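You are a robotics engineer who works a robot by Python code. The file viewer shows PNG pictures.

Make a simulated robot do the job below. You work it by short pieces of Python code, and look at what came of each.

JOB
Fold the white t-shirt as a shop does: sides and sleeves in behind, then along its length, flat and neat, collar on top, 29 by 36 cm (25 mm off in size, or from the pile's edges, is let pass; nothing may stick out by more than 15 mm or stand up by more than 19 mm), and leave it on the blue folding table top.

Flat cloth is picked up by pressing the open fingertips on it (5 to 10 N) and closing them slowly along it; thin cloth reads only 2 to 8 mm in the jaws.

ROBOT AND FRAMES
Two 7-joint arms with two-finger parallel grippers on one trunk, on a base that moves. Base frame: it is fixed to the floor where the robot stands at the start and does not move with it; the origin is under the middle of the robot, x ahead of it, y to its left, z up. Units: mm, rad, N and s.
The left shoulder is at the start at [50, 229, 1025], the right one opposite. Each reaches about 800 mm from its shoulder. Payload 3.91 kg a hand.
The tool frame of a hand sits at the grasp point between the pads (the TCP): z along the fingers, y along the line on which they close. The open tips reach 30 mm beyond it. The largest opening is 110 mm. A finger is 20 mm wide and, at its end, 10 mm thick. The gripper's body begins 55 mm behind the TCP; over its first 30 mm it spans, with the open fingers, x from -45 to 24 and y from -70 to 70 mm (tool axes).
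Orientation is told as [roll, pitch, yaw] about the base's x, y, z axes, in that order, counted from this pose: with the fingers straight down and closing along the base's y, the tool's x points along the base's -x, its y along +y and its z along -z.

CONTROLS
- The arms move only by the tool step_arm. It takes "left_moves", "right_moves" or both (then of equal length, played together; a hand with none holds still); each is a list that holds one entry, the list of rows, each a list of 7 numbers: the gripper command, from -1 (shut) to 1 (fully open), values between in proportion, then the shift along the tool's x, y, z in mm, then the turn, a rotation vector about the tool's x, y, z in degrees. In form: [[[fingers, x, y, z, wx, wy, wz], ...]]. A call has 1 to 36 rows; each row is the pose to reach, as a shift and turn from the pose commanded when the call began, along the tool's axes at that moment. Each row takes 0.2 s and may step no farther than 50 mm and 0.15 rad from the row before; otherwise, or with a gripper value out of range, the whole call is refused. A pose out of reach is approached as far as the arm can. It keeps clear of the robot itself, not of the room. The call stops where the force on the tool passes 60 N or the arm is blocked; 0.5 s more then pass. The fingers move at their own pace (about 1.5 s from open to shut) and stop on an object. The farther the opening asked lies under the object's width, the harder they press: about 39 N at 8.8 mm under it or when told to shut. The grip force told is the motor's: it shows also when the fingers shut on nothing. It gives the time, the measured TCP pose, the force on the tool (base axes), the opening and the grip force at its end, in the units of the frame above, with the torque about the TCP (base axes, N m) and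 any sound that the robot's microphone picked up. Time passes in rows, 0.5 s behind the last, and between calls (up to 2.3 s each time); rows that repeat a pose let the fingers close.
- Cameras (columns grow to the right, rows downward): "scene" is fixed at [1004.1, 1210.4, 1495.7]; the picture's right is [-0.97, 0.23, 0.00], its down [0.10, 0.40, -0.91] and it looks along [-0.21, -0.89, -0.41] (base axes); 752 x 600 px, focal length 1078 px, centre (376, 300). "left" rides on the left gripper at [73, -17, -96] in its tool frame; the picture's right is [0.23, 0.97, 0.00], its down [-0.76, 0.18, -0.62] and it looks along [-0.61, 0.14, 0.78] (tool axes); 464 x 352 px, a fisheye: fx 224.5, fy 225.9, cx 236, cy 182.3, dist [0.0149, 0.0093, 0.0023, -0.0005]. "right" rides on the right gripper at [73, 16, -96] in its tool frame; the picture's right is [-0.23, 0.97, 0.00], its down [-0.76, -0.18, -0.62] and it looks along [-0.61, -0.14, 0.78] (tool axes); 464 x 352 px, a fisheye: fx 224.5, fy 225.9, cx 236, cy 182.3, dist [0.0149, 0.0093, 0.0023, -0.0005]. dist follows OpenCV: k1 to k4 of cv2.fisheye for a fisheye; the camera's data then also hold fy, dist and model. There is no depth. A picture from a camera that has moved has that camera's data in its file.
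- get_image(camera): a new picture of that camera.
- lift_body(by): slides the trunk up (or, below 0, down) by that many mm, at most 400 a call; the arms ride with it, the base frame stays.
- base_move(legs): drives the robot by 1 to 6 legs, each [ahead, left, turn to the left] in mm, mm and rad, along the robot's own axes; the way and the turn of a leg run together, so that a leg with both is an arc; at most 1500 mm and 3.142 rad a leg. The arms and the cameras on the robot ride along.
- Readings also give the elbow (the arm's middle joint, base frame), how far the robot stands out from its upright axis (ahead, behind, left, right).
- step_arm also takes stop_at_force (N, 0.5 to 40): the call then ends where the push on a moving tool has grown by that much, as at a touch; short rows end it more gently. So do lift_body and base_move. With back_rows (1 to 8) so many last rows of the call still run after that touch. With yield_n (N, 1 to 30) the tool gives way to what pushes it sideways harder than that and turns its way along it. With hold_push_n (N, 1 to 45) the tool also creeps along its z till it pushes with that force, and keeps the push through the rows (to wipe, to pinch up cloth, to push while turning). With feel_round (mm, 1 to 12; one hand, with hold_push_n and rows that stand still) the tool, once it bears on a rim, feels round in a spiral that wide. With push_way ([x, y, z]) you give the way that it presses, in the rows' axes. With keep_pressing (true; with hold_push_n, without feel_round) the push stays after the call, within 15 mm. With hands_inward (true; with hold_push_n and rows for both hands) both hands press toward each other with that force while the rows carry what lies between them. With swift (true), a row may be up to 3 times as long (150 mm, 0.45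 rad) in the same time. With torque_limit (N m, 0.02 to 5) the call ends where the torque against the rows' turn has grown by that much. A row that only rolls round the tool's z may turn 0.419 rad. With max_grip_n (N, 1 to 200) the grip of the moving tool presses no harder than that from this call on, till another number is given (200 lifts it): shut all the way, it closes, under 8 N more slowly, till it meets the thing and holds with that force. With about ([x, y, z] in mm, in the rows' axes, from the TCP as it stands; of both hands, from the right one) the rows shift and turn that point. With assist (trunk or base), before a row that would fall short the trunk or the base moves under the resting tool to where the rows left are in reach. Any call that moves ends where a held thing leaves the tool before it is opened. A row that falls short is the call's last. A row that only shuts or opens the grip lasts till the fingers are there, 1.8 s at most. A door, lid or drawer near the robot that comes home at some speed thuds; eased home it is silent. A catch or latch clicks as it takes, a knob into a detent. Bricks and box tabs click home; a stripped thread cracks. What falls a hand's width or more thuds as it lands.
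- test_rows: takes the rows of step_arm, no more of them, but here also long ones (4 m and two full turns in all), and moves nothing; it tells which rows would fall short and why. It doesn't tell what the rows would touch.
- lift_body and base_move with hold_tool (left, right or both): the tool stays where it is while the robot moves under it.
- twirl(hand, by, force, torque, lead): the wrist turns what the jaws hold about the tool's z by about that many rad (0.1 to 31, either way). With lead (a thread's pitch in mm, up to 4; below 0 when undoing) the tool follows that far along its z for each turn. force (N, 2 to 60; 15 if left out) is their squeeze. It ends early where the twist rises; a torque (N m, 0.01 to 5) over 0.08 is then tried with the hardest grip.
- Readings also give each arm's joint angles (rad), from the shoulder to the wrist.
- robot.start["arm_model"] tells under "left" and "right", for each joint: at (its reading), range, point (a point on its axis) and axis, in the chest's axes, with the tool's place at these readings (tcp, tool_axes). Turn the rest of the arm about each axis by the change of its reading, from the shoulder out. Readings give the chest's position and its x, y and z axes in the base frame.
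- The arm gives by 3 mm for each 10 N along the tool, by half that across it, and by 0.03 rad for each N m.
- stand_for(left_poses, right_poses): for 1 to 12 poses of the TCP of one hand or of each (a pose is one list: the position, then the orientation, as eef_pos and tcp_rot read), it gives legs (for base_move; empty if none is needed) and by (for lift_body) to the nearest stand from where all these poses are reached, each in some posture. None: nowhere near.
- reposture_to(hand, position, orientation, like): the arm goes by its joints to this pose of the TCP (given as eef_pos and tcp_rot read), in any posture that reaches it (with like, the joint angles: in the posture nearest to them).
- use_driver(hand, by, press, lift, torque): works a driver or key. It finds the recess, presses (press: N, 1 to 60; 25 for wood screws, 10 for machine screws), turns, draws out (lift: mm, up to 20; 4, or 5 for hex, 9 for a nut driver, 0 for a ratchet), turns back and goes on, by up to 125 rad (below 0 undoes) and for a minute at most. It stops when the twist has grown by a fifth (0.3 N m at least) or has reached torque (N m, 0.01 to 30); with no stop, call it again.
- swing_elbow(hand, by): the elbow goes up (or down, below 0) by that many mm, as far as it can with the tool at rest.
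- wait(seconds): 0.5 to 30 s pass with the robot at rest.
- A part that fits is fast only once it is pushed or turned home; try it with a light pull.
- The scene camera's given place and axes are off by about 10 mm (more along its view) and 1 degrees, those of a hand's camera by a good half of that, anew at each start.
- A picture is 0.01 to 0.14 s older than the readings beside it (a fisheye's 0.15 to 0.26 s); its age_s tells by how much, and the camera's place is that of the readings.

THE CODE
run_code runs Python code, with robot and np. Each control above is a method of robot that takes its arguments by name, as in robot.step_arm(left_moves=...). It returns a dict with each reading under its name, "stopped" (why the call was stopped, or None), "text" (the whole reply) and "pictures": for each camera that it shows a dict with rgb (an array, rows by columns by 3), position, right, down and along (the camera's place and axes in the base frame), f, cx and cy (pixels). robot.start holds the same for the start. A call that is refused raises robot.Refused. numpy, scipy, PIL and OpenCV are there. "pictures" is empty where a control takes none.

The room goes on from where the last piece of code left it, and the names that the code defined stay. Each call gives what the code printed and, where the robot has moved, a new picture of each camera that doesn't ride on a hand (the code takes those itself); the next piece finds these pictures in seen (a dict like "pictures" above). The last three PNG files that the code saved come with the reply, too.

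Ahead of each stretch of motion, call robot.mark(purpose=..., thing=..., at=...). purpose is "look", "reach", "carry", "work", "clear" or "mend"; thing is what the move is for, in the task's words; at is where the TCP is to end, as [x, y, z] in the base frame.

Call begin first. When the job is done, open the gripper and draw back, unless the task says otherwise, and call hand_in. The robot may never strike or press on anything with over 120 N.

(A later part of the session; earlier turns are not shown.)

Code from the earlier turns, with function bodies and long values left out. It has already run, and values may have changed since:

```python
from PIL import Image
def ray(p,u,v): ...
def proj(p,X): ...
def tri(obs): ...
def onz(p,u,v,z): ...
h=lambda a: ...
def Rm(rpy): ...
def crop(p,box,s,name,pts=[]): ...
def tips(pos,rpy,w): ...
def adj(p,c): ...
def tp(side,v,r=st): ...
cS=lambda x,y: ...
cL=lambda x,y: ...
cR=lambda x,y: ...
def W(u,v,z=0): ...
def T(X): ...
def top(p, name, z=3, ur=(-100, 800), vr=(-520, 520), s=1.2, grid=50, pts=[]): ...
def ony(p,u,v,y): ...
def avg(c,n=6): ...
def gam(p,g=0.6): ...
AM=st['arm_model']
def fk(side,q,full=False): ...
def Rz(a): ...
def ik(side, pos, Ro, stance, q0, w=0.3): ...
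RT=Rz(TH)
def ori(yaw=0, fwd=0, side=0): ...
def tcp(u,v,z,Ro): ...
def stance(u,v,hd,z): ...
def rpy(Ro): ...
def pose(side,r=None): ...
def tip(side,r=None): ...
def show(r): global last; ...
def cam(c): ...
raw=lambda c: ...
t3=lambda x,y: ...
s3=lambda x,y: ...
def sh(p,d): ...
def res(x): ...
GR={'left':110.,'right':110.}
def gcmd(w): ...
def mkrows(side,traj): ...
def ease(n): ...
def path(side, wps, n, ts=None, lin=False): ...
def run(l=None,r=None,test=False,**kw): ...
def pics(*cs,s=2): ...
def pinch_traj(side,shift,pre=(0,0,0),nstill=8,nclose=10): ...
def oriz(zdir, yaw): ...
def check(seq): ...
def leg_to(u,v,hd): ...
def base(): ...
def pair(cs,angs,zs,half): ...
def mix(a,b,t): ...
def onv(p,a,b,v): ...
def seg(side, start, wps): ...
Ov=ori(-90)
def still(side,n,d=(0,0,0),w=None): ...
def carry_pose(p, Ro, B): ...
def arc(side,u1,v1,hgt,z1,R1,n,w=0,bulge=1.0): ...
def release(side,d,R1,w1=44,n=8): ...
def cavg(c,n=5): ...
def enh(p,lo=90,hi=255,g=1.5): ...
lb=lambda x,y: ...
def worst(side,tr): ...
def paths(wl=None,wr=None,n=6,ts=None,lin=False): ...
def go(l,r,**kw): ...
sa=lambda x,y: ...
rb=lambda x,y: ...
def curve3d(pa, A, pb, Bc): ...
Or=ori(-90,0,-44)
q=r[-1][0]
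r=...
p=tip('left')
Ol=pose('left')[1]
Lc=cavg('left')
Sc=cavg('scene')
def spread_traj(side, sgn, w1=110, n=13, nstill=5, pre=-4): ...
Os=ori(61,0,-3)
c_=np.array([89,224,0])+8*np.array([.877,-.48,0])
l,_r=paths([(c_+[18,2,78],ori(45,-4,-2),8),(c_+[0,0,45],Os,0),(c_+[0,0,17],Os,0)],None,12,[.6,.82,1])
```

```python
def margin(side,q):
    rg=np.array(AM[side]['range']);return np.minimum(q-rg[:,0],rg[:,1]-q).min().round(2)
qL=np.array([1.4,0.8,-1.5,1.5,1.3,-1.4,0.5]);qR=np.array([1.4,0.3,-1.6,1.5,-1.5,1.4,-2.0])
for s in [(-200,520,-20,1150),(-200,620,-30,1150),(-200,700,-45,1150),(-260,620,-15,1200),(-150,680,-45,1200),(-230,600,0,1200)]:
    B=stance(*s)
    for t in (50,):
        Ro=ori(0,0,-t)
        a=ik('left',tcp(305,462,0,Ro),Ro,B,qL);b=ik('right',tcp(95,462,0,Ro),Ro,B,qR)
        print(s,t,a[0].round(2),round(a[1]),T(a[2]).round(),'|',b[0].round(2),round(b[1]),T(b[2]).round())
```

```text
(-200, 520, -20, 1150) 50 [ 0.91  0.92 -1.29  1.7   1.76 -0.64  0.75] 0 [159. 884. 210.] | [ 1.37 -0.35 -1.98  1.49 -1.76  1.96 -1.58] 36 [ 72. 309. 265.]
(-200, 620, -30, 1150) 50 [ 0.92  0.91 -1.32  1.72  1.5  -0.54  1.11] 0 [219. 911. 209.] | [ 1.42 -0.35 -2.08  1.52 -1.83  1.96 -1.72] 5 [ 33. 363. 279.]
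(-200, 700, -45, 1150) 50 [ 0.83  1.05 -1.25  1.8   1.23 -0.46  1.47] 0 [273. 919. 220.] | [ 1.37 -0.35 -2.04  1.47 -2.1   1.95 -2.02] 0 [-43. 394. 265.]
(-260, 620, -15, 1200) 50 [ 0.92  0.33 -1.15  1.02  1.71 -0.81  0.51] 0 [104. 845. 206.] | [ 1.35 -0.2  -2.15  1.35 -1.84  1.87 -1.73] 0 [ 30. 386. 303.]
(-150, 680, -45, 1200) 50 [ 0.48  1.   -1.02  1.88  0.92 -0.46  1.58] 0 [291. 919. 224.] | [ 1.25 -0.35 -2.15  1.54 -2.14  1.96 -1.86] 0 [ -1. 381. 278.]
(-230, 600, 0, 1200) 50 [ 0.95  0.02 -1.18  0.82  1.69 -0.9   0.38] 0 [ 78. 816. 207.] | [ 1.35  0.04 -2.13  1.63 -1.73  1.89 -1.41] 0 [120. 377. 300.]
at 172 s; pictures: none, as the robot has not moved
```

```python
Olf=ori(61)
l,r=paths([(tip('left')+[4,0,35],pose('left')[1],105),((220,190,75),Olf,70),((332,187,75),Olf,40)],[((150,-270,86),ori(-90,0,-16),36),((185,-266,80),ori(-90,0,-8),38),((217,-262,75),Ov,40)],10,[.25,.6,1])
robot.mark(purpose='reach',thing='white t-shirt, far cuff and far hem corner',at=tcp(478,187,5,Olf).tolist())
o=go(l,r)
o=robot.base_move(legs=[leg_to(-157,-12,0)]);show(o);print(base())
Lc=cavg('left');Rc=cavg('right');Sc=cavg('scene')
top(Sc,'a.png',z=8)
top(Lc,'b.png',z=8,ur=(330,600),vr=(40,340),s=2,grid=25);top(Rc,'c.png',z=4,ur=(230,500),vr=(-400,-100),s=2,grid=25)
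im=Image.new('RGB',(1210,540));im.paste(Image.open('b.png'),(0,0));im.paste(Image.open('c.png'),(610,0));im.save('b.png')
crop(Lc,(0,0,464,352),2,'c.png')
```

```text
every row is in reach
t 174.0 stopped None base [169.8, 14.8, -0.213] chest [170.2, 14.0, 1146.4]
  left tip [331.7 186.1  76.1] F [-0.1, 0.4, -0.3] w 40.0 g 0.0 q [ 1.58  0.3  -1.75  0.73  1.71 -1.45  1.47] el [ 48. 292. 326.]
  right tip [ 216.8 -261.9   74.5] F [-0.7, 0.1, 0.2] w 40.0 g 0.1 q [ 1.68  0.78 -1.83  1.52 -1.48  1.39 -0.84] el [ -17. -443.  347.]
["left joints allow a turn about the tool's z of: [4.363, -1.571]", "right joints allow a turn about the tool's z of: [3.84, -2.094]"]
t 175.6 stopped None base [313.4, -18.5, -0.215] chest [314.8, -17.3, 1146.4]
  left tip [480.2 185.6  75.8] F [-0.1, 0.1, -0.2] w 40.0 g 0.1 q [ 1.58  0.3  -1.75  0.74  1.71 -1.44  1.48] el [196. 291. 326.]
  right tip [ 364.4 -263.1   74.3] F [-0.5, 0.5, -0.2] w 40.0 g 0.0 q [ 1.68  0.78 -1.83  1.52 -1.48  1.39 -0.84] el [ 130. -444.  347.]
[-155.8  -13.8    0.1]
at 176 s; pictures: scene, a.png, b.png, c.png
```

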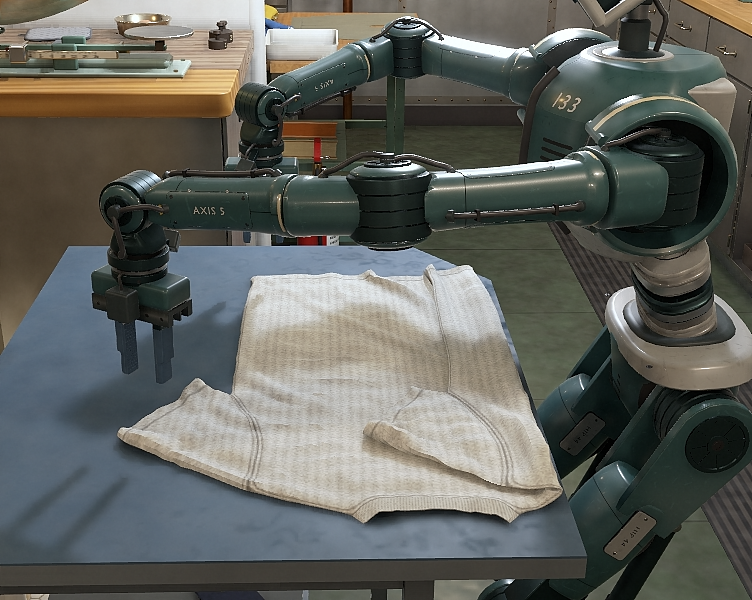

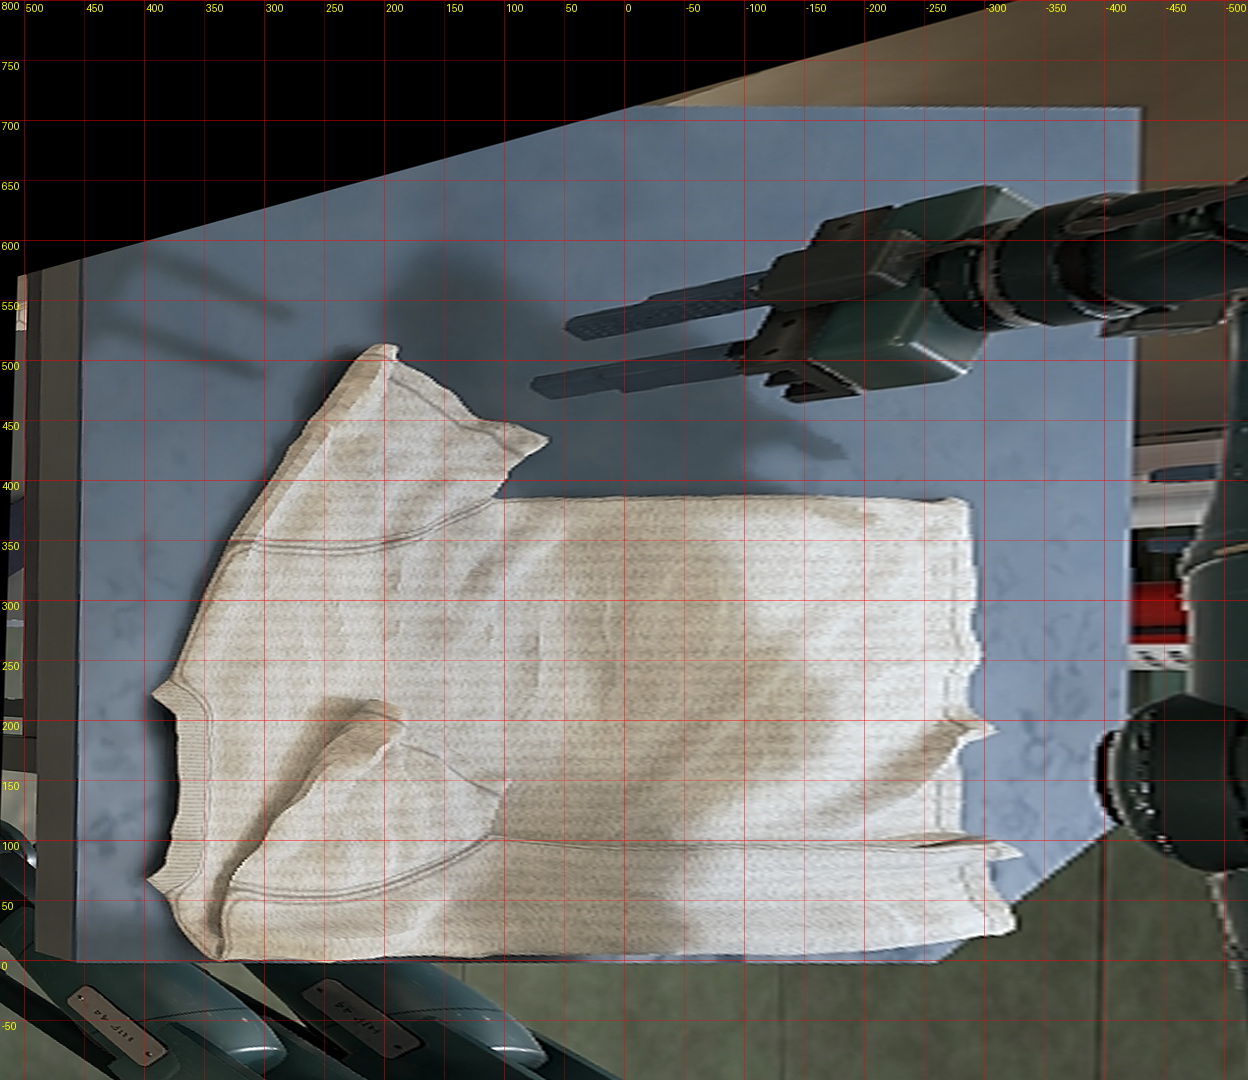

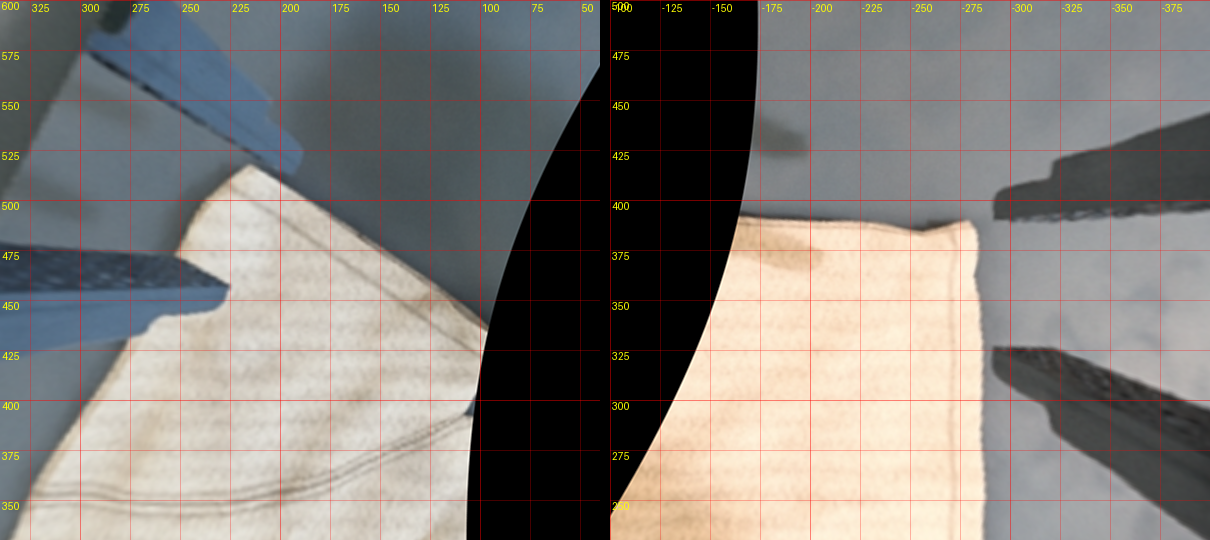

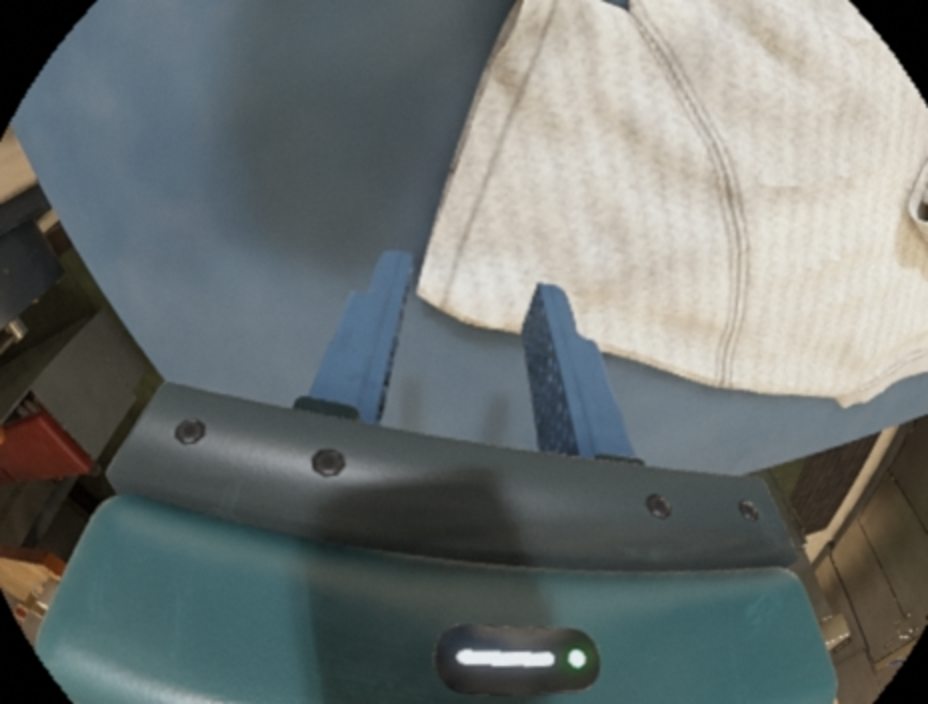

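```python
Olf=ori(56);nl=np.array([.828,-.561,0])
l,r=paths([((483.5,207,40),Olf,40),((483.5,208,13),Olf,40)],[((362,-259,38),Ov,40),((362,-258,9),Ov,40)],6,[.6,1])
o=go(l,r)
robot.mark(purpose='work',thing='white t-shirt, pinch the far side',at=tcp(468,218,5,Olf).tolist())
o=run(pinch_traj('left',-nl*18,(0,0,-3),nstill=6,nclose=7),pinch_traj('right',(-18,0,0),(0,0,-3),nstill=6,nclose=7),hold_push_n=7)
_=pics('left','right')
```

```text
every row is in reach
t 177.3 stopped None base [313.9, -18.6, -0.215] chest [315.1, -17.3, 1146.4]
  left tip [483.6 207.2  12.7] F [-0.4, 0.1, -0.1] w 40.0 g 0.0 q [ 1.46  0.27 -1.73  0.59  1.67 -1.37  1.29] el [197. 282. 289.]
  right tip [ 362.5 -258.2    8.9] F [-0.3, 0.4, 0.1] w 40.0 g 0.1 q [ 1.56  0.74 -1.86  1.48 -1.56  1.27 -0.82] el [ 137. -436.  317.]
["left joints allow a turn about the tool's z of: [4.189, -1.745]", "right joints allow a turn about the tool's z of: [3.84, -2.094]"]
t 181.0 stopped None base [313.9, -18.6, -0.215] chest [314.1, -17.1, 1146.3]
  left tip [470.7 216.1   5.6] F [1.1, -0.9, 6.4] w 5.3 g 5.5 q [ 1.45  0.36 -1.73  0.74  1.64 -1.34  1.36] el [190. 308. 288.]
  right tip [ 346.7 -257.4    1. ] F [0.9, -1.1, 7.7] w 5.0 g 5.1 q [ 1.55  0.78 -1.87  1.55 -1.59  1.25 -0.78] el [ 131. -444.  315.]
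["left joints allow a turn about the tool's z of: [4.363, -1.571]", "right joints allow a turn about the tool's z of: [3.665, -2.094]"]
at 181 s; pictures: scene, left.png, right.png
```

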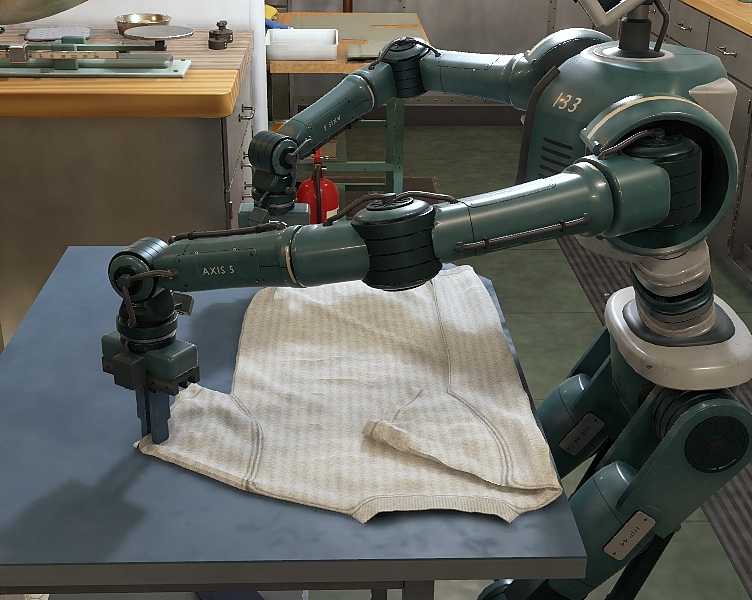

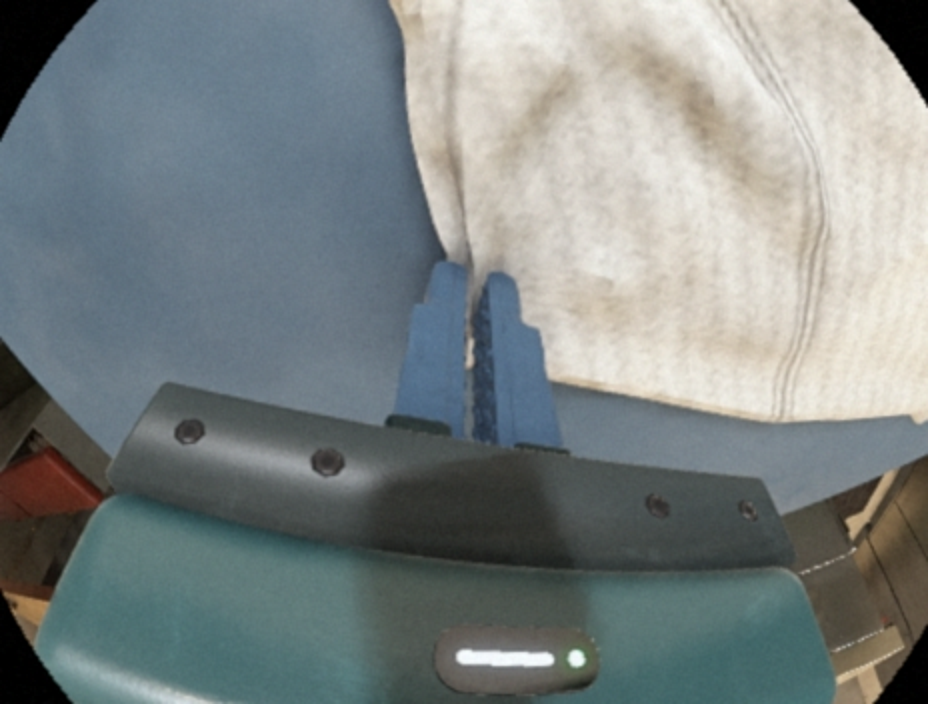

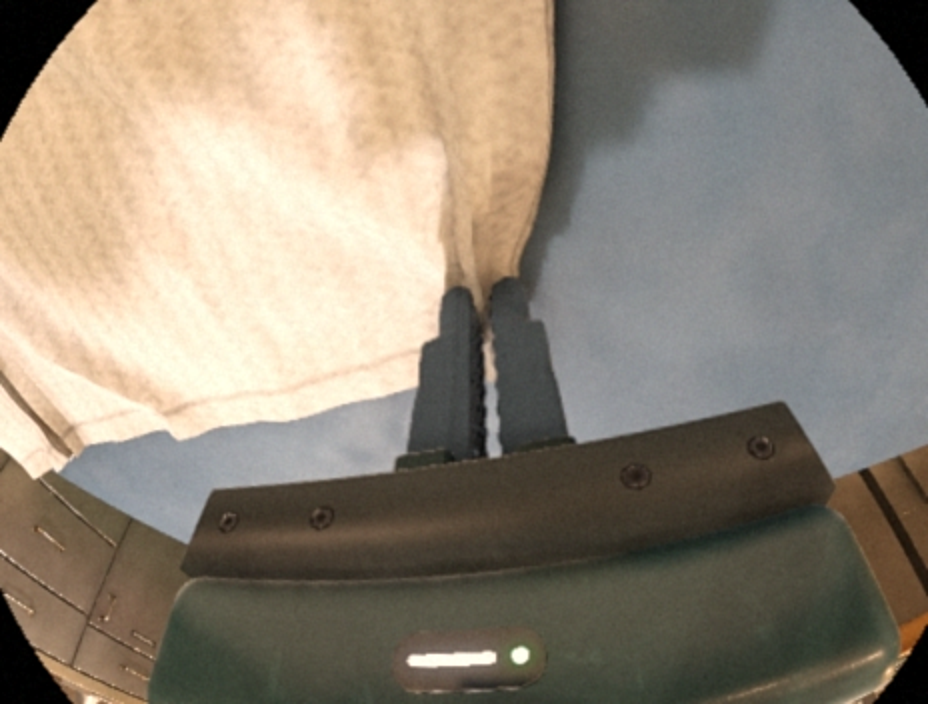

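```python
wl=[((445,217,75),ori(62,0,-5),0),((385,217,138),ori(74,0,-10),0),((300,217,160),ori(88,0,-16),0)]
wr=[((341,-257,24),ori(-90,0,5),0),((322,-257,44),ori(-90,0,11),0),((295,-257,50),ori(-90,0,18),0)]
l,r=paths(wl,wr,10,[.33,.66,1])
robot.mark(purpose='work',thing='white t-shirt, fold the far side in',at=tcp(130,217,24,ori(105,0,-32)).tolist())
o=go(l,r)
o=robot.base_move(legs=[leg_to(-285,-14,0)],hold_tool='both');show(o);print(base())
wl=[((215,217,138),ori(96,0,-22),0),((158,217,80),ori(102,0,-28),0),((134,217,26),ori(105,0,-32),0)]
wr=[((272,-257,45),ori(-90,0,24),0),((256,-257,31),ori(-90,0,30),0),((248,-257,16),ori(-90,0,35),0)]
l,r=paths(wl,wr,10,[.36,.7,1])
o=go(l,r);_=pics('left','right');top(cam('scene'),'a.png',z=8)
```

```text
every row is in reach
t 183.5 stopped None base [313.9, -18.6, -0.215] chest [315.1, -17.6, 1145.7]
  left tip [301.3 217.9 157.4] F [-0.3, 0.1, -0.4] w 5.0 g 4.4 q [ 1.79  1.   -1.68  2.06  1.47 -1.44  2.6 ] el [ 75. 468. 363.]
  right tip [ 294.4 -257.3   46.6] F [-0.5, 0.2, 0.0] w 5.0 g 5.0 q [ 1.63  1.05 -1.88  2.1  -1.97  1.19 -0.43] el [  67. -501.  330.]
["left joints allow a turn about the tool's z of: [5.585, -0.349]", "right joints allow a turn about the tool's z of: [3.491, -2.618]"]
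t 187.2 stopped None base [191.1, 8.9, -0.219] chest [187.2, 10.7, 1145.5]
  left tip [299.6 216.7 157.5] F [-0.2, 0.0, -0.2] w 5.0 g 5.2 q [ 1.74  0.73 -1.69  1.48  1.51 -1.38  2.3 ] el [  7. 407. 365.]
  right tip [ 292.1 -258.6   46.2] F [-0.5, 0.1, 0.0] w 5.0 g 4.6 q [ 1.59  0.78 -1.83  1.54 -1.78  1.11 -0.73] el [  -1. -445.  326.]
[-281.1  -13.3   -0.1]
every row is in reach
t 190.4 stopped None base [191.0, 8.9, -0.219] chest [187.2, 10.6, 1145.0]
  left tip [133.7 217.7  25.7] F [-0.2, 0.1, 0.2] w 5.0 g 4.3 q [ 0.75  0.97 -1.12  2.32  0.51 -1.61  3.01] el [-99. 462. 191.]
  right tip [ 248.2 -257.    16.1] F [-0.3, 0.2, 0.5] w 5.0 g 5.1 q [ 1.5   0.96 -1.92  1.93 -2.39  0.96 -0.25] el [ -43. -484.  305.]
["left joints allow a turn about the tool's z of: [6.283, -1.047]", "right joints allow a turn about the tool's z of: [4.189, -3.142]"]
at 191 s; pictures: scene, left.png, right.png, a.png
```

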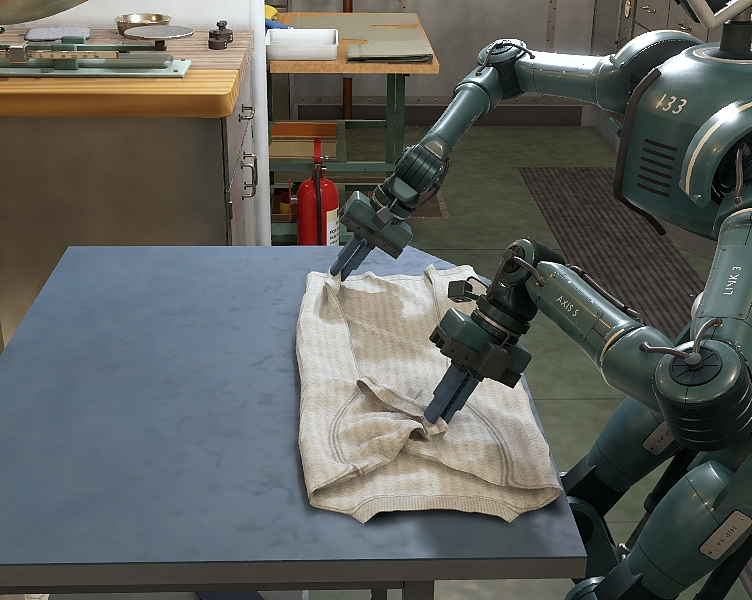

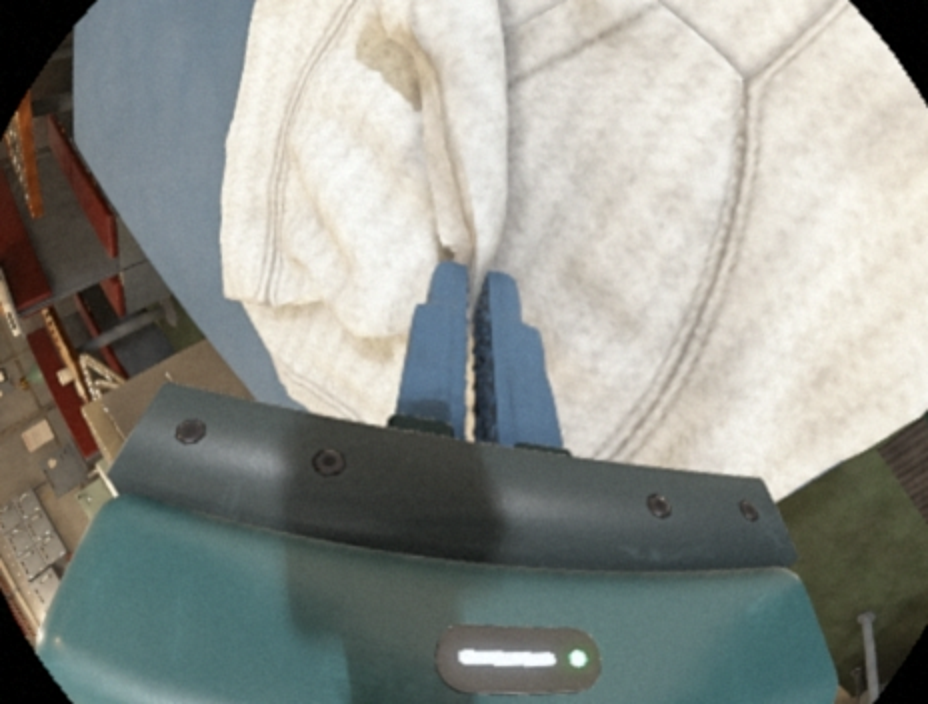

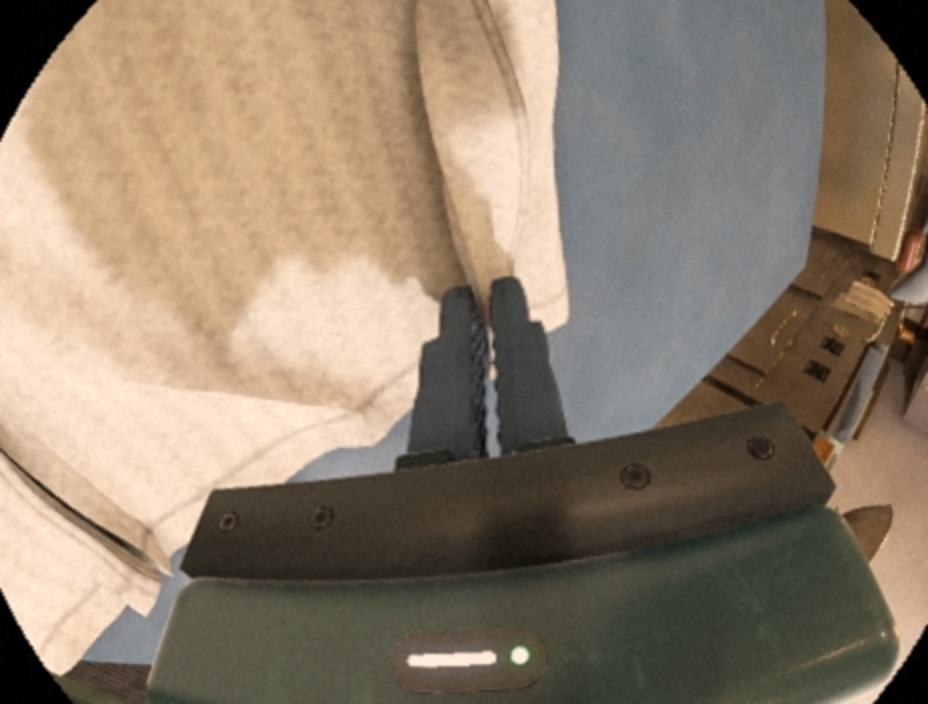

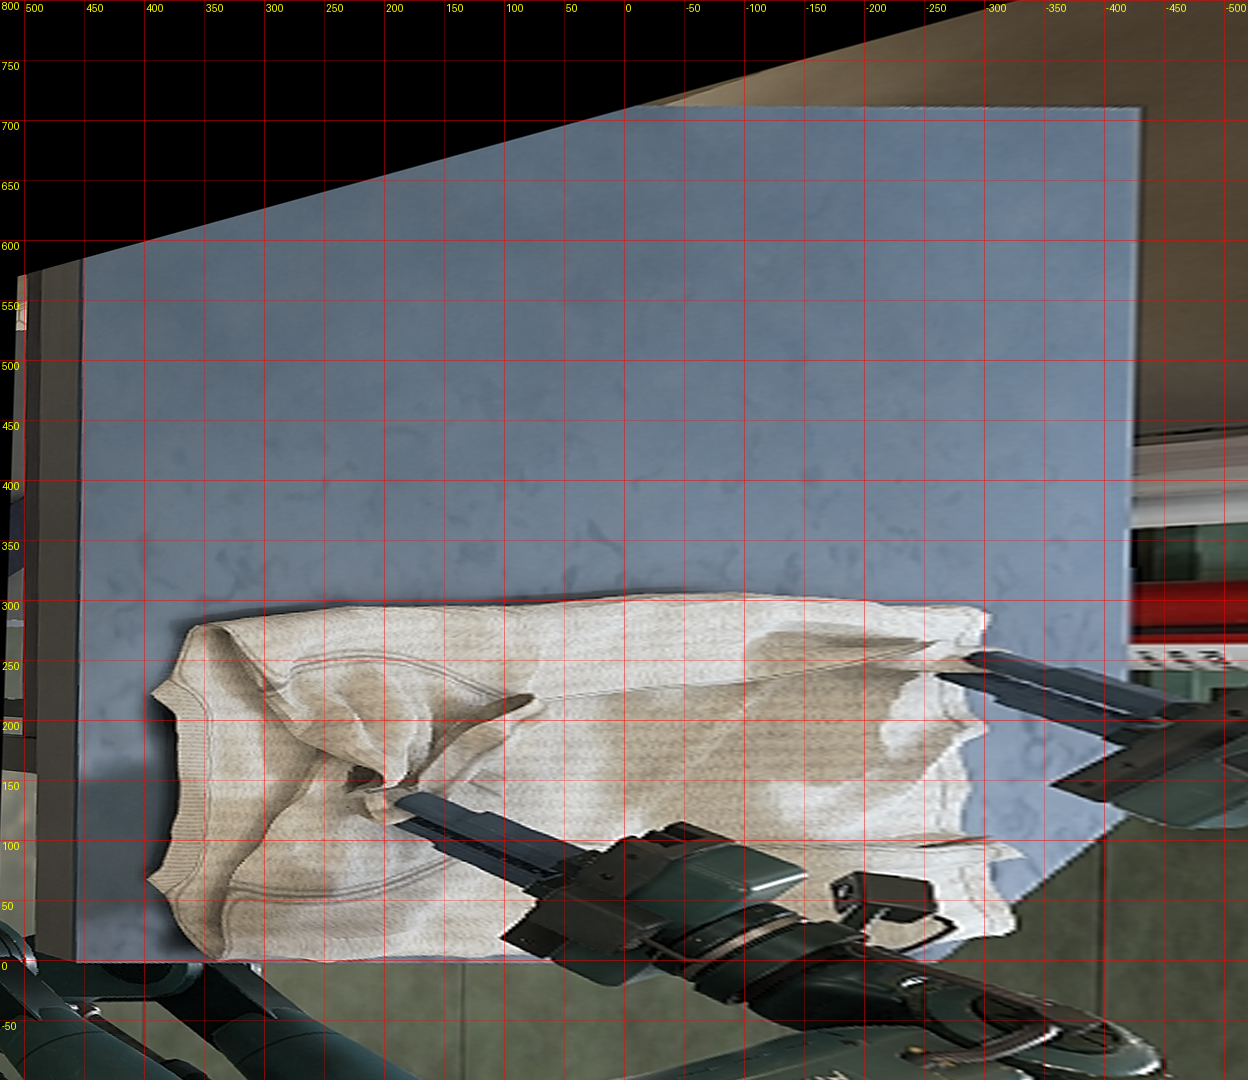

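```python
Ol=ori(92,0,-30);Or=ori(-90,0,35)
l,r=paths([((112,219,26),Ol,0)],[((239,-257,17),Or,0)],5)
o=go(l,r);Sa=cam('scene');top(Sa,'a.png',z=8,ur=(-50,400),vr=(-400,450),s=1.5)
```

```text
every row is in reach
t 192.0 stopped None base [191.0, 8.9, -0.219] chest [187.1, 10.6, 1145.7]
  left tip [112.9 218.8  26.1] F [0.0, 0.0, -0.2] w 5.0 g 4.3 q [ 0.66  1.1  -1.04  2.39  0.6  -1.44  2.79] el [-131.  485.  208.]
  right tip [ 238.5 -257.2   17. ] F [-0.4, 0.2, 0.3] w 5.0 g 5.0 q [ 1.5   0.98 -1.92  1.96 -2.4   0.97 -0.24] el [ -48. -488.  305.]
["left joints allow a turn about the tool's z of: [6.283, -1.396]", "right joints allow a turn about the tool's z of: [4.189, -3.142]"]
at 192 s; pictures: scene, a.png
```

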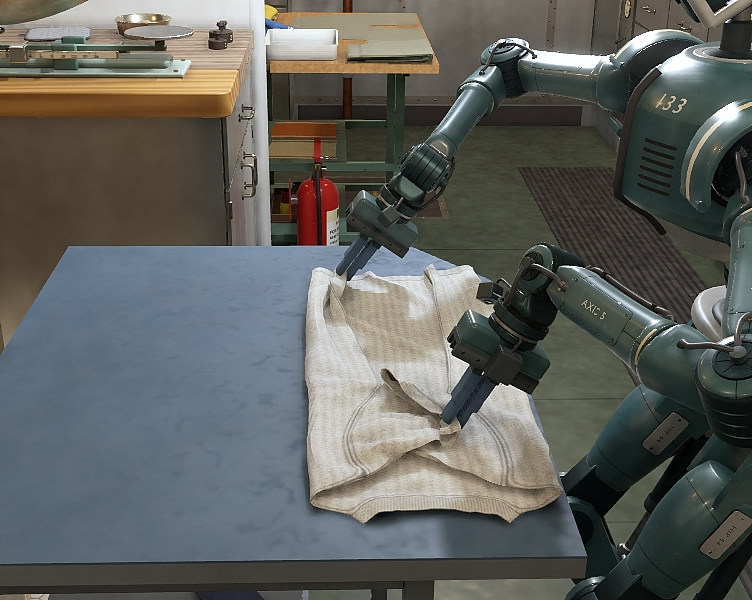

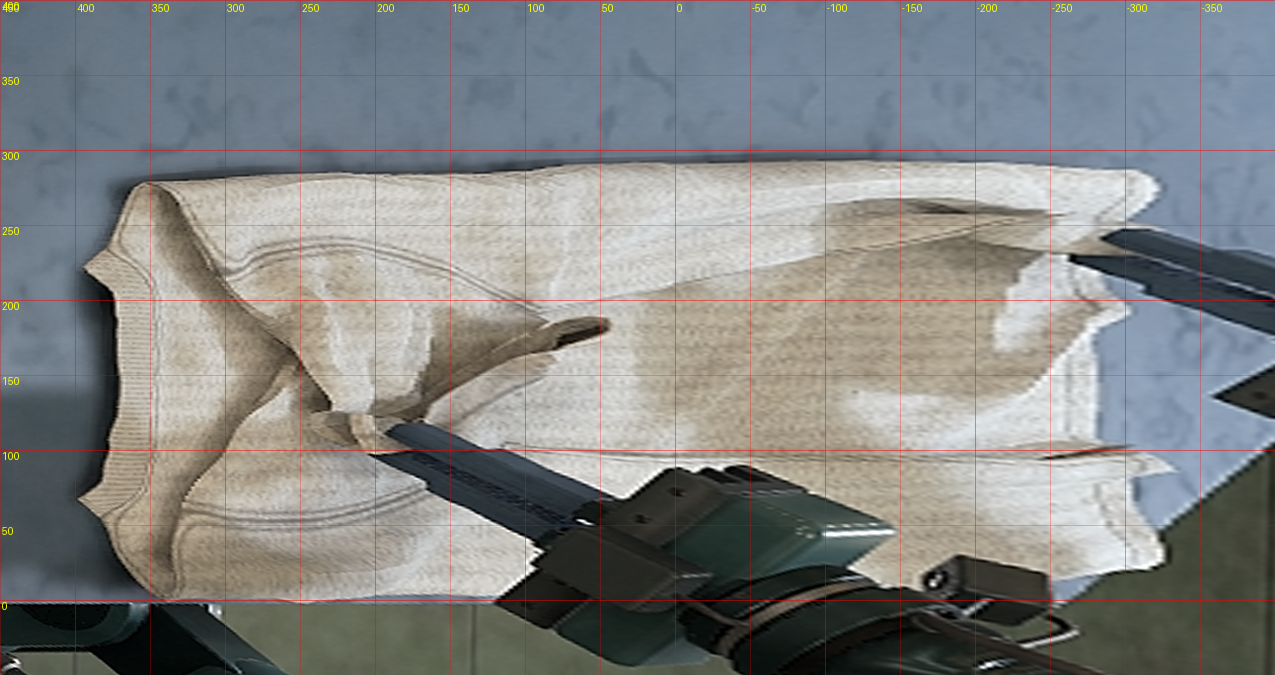

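```python
l=release('left',(-8,0,75),ori(100,0,-3),w1=30);r=release('right',(-28,0,72),ori(-90,0,8),w1=30)
print(worst('left',l),worst('right',r))
robot.mark(purpose='clear',thing='white t-shirt, let go of the far side',at=tcp(*l[-1][0],l[-1][1]).tolist())
o=go(l,r)
Lc=cavg('left');Rc=cavg('right');Sc=cavg('scene')
crop(enh(Sc,50,250,1.2),(280,240,580,540),4,'a.png')
top(enh(Lc),'b.png',z=18,ur=(-10,310),vr=(50,400),s=2,grid=25);top(enh(Rc,110),'c.png',z=12,ur=(-10,310),vr=(-350,-75),s=2,grid=25)
im=Image.new('RGB',(1260,640));im.paste(Image.open('b.png'),(0,0));im.paste(Image.open('c.png'),(710,0));im.save('b.png')
im=Image.new('RGB',(1392,528));im.paste(Image.fromarray(enh(Lc,60,255,1.2)['rgb']).resize((696,528),Image.BICUBIC),(0,0));im.paste(Image.fromarray(enh(Rc,60,255,1.2)['rgb']).resize((696,528),Image.BICUBIC),(696,0));im.save('c.png')
```

```text
0.7327928525467637 0.7013979909535625
every row is in reach
t 195.1 stopped None base [191.0, 8.9, -0.219] chest [187.2, 10.7, 1145.4]
  left tip [104.4 218.4 101.3] F [-0.2, 0.1, -0.2] w 29.1 g 0.1 q [ 1.    0.94 -0.91  2.14  1.33 -1.87  2.79] el [-64. 458. 230.]
  right tip [ 211.  -256.9   89. ] F [-0.5, 0.4, 0.1] w 28.8 g 0.1 q [ 1.7   0.9  -1.81  1.78 -1.63  1.33 -0.68] el [ -28. -471.  349.]
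["left joints allow a turn about the tool's z of: [5.76, -0.175]", "right joints allow a turn about the tool's z of: [3.665, -2.269]"]
at 195 s; pictures: scene, a.png, b.png, c.png
```

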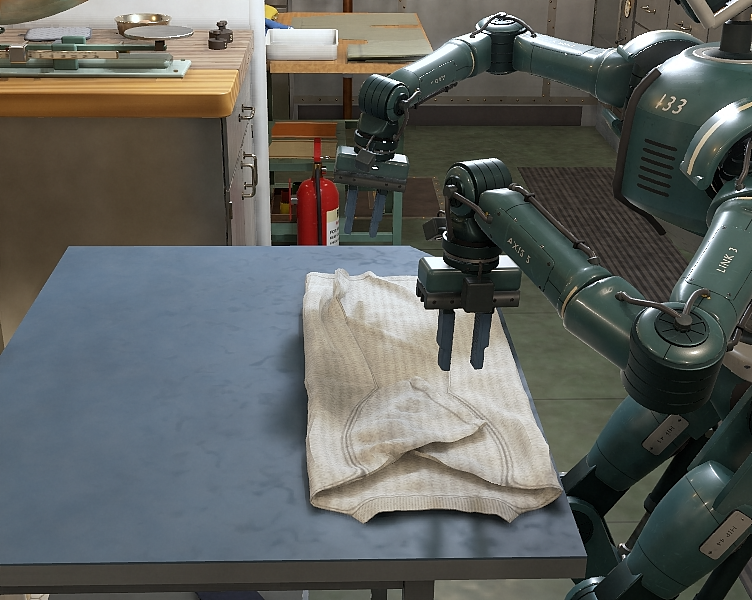

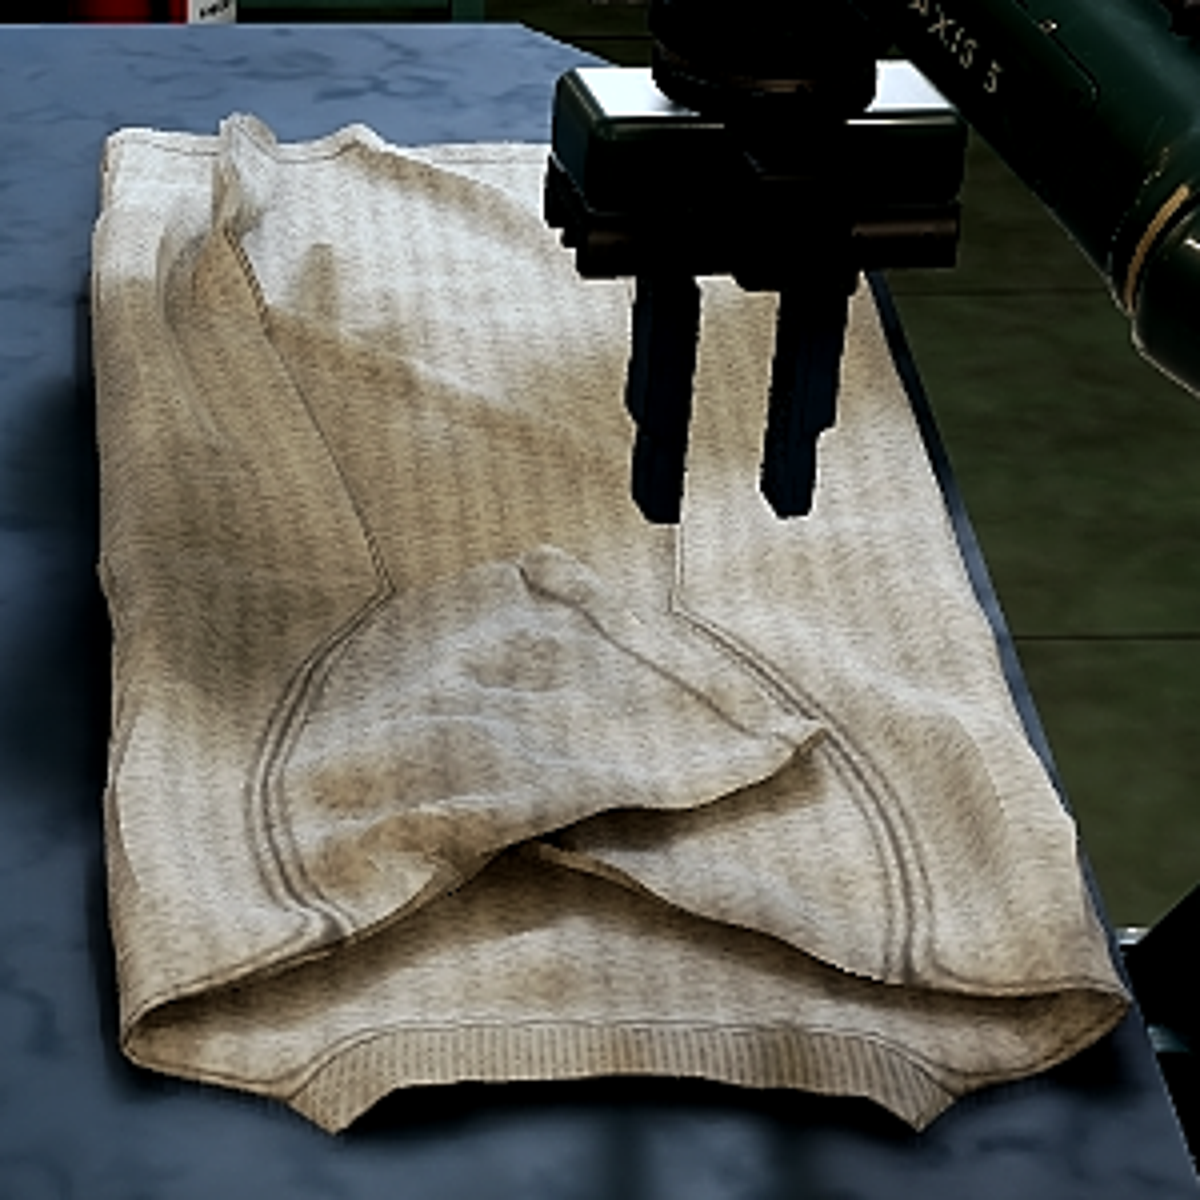

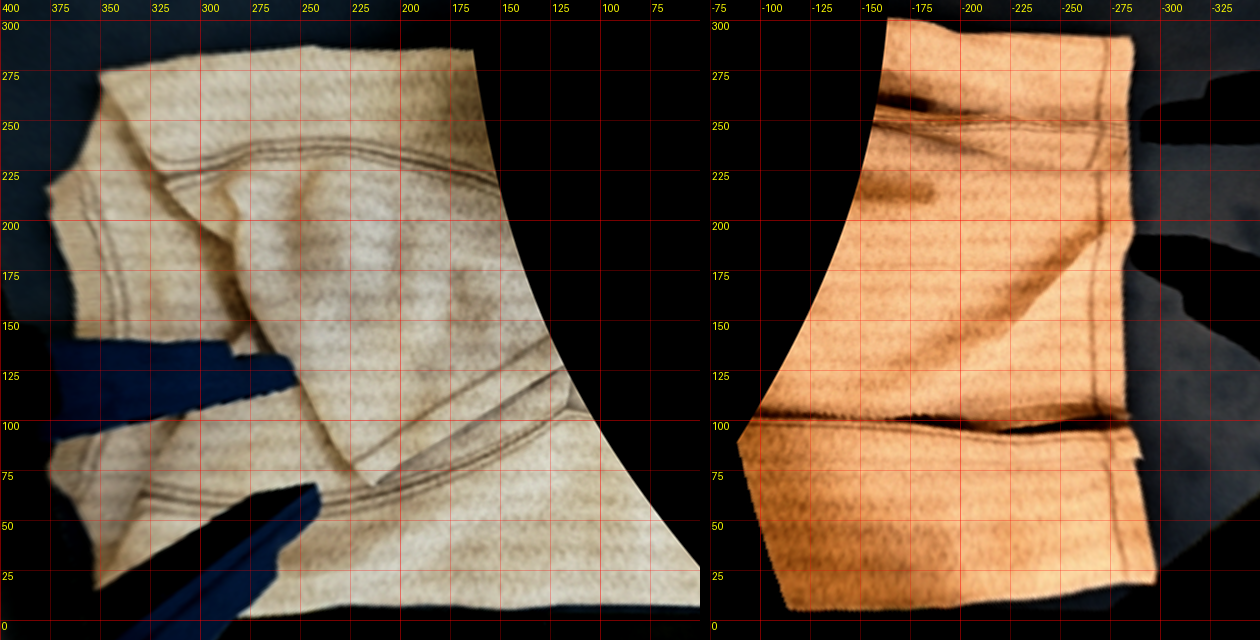

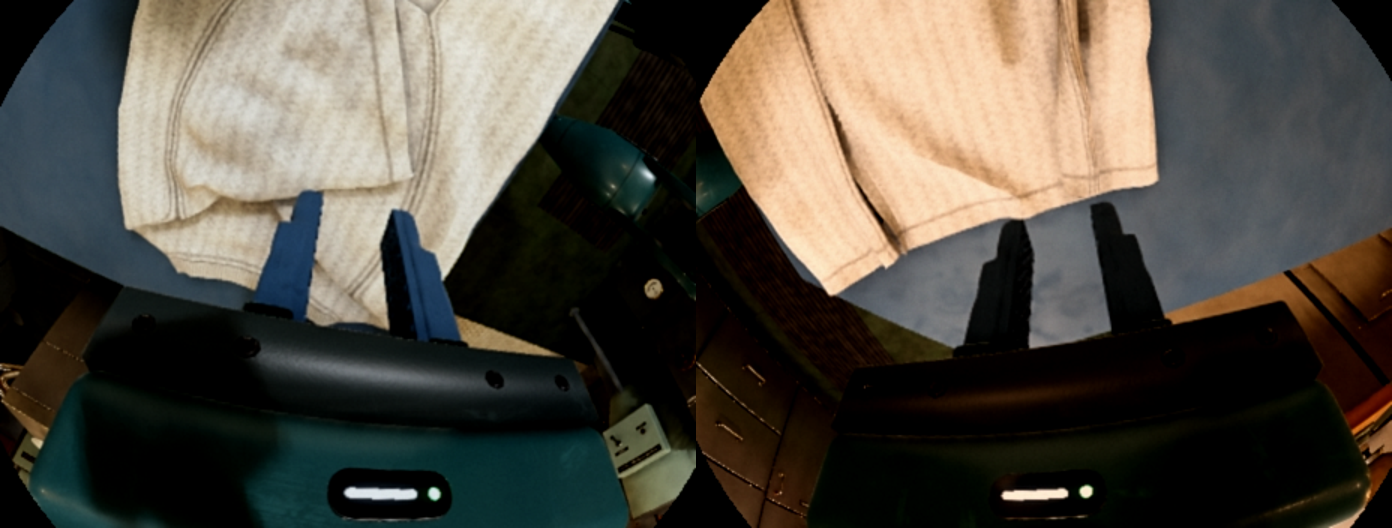

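```python
Os=ori(-90,0,-3);On=ori(90)
l,r=paths([((135,295,85),ori(93),70),((145,322,50),On,80),((145,322,22),On,80)],[((255,-256,72),ori(-90,0,0),8),((273,-256,48),Os,0),((273,-256,15),Os,0)],10,[.5,.78,1])
robot.mark(purpose='mend',thing='white t-shirt, lip at the far hem corner',at=tcp(225,-256,6,Os).tolist())
o=go(l,r)
o=run(None,spread_traj('right',-1,w1=96,n=11),hold_push_n=5);_=pics('left','right')
```

```text
every row is in reach
t 197.6 stopped None base [191.0, 8.9, -0.219] chest [187.0, 10.9, 1146.3]
  left tip [144.8 322.8  21.7] F [-0.2, 0.2, 0.0] w 79.5 g 0.1 q [ 0.87  1.09 -0.96  1.83  1.27 -1.62  2.2 ] el [-107.  484.  233.]
  right tip [ 272.4 -256.5   14.3] F [-0.6, 0.2, 0.3] w 0.0 g 30.2 q [ 1.52  0.6  -1.8   1.18 -1.48  1.36 -0.99] el [  31. -399.  308.]
["left joints allow a turn about the tool's z of: [5.236, -0.873]", "right joints allow a turn about the tool's z of: [4.014, -1.92]"]
t 201.3 stopped None base [191.0, 8.9, -0.219] chest [187.0, 10.9, 1146.2]
  left tip [144.8 322.6  21.6] F [-0.2, 0.3, 0.0] w 79.5 g 0.1 q [ 0.87  1.09 -0.96  1.83  1.27 -1.62  2.21] el [-107.  484.  233.]
  right tip [ 224.2 -256.1    6.2] F [0.0, 0.3, 1.7] w 96.3 g 0.5 q [ 1.52  0.73 -1.82  1.46 -1.54  1.32 -0.84] el [   8. -434.  310.]
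["right joints allow a turn about the tool's z of: [3.84, -2.094]"]
at 201 s; pictures: scene, left.png, right.png
```

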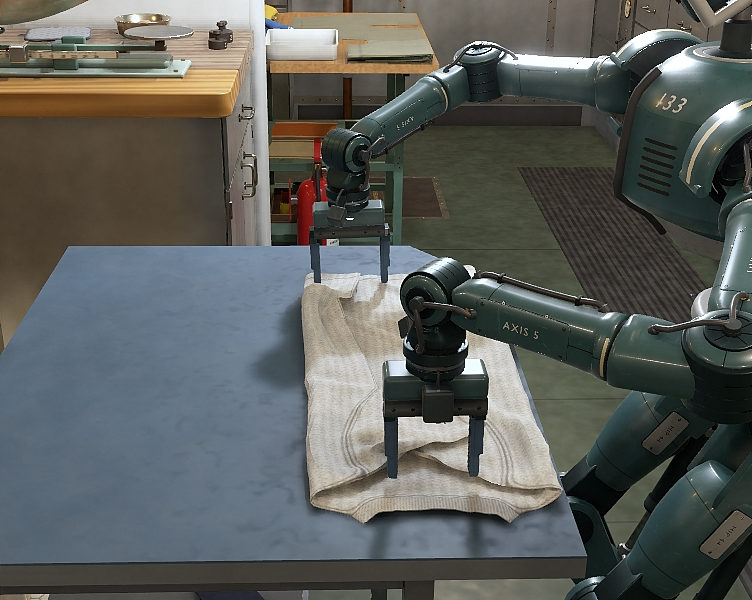

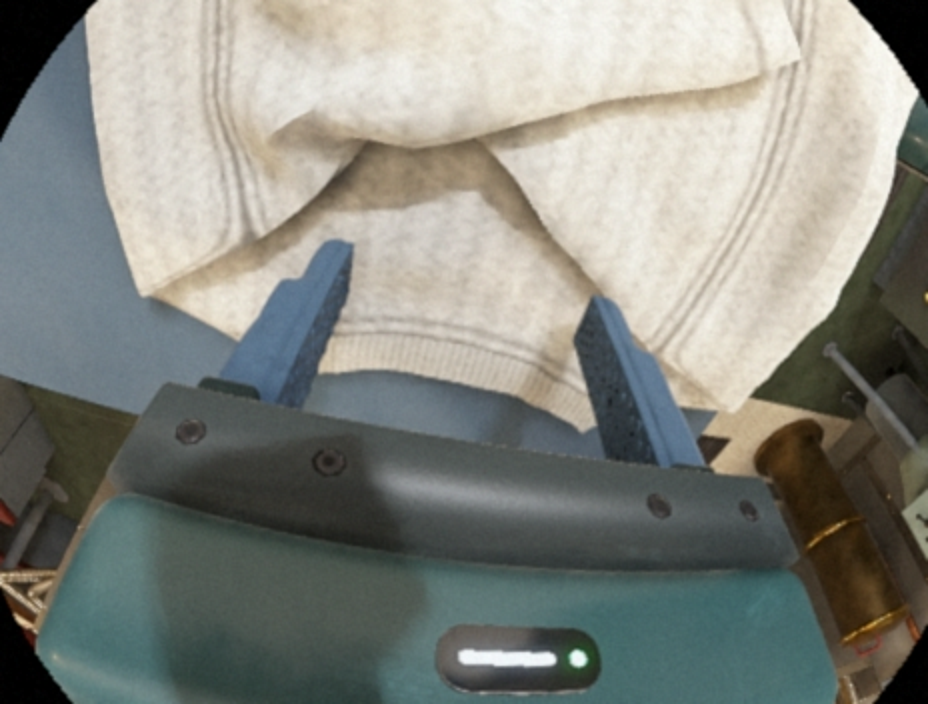

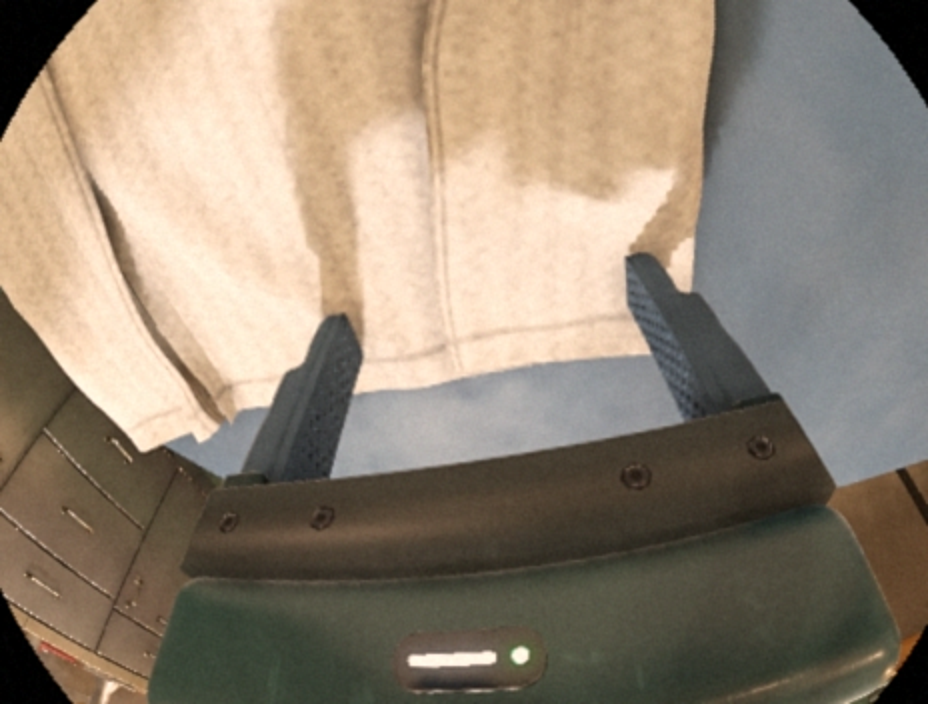

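```python
_l,r=paths(None,[(tip('right')+[0,0,35],ori(-88,0,-2),90),((175,-235,85),ori(-62),70)],7,[.3,1])
robot.mark(purpose='clear',thing='white t-shirt, lift off the hem',at=tcp(175,-235,85,Ov).tolist())
o=go(None,r)
p=tip('left')+[0,0,-11];_p,Ro=pose('left')
tr=[(p,Ro,80)]*6+[(p+np.array([14,112,0])*t,Ro,80) for t in ease(13)]
robot.mark(purpose='work',thing='white t-shirt, slide it to the left edge',at=tcp(159,434,5,Ro).tolist())
o=go(tr,None,hold_push_n=5);_=pics('left','right');top(cam('scene'),'a.png',z=8,ur=(-50,400),vr=(-300,550),s=1.5)
```

```text
every row is in reach
t 203.3 stopped None base [191.0, 8.9, -0.219] chest [187.1, 10.8, 1146.2]
  left tip [144.9 322.5  21.6] F [-0.4, 0.1, 0.1] w 79.5 g 0.0 q [ 0.87  1.09 -0.96  1.83  1.27 -1.62  2.21] el [-107.  484.  233.]
  right tip [ 175.4 -235.5   85.5] F [-0.2, 0.3, 0.1] w 69.2 g 0.0 q [ 1.66  0.85 -1.75  1.79 -1.53  1.45 -1.13] el [ -18. -462.  342.]
["right joints allow a turn about the tool's z of: [4.014, -1.745]"]
every row is in reach
t 207.5 stopped None base [191.0, 8.9, -0.219] chest [186.8, 10.6, 1146.2]
  left tip [158.9 433.2   5.5] F [-1.0, -1.4, 4.6] w 79.5 g 0.1 q [ 0.82  1.2  -0.91  1.56  1.32 -1.51  1.86] el [-134.  499.  248.]
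  right tip [ 175.3 -235.8   85.5] F [-0.2, 0.2, 0.3] w 69.2 g 0.0 q [ 1.66  0.85 -1.75  1.79 -1.53  1.45 -1.13] el [ -18. -462.  342.]
["left joints allow a turn about the tool's z of: [4.887, -1.047]"]
at 208 s; pictures: scene, left.png, right.png, a.png
```

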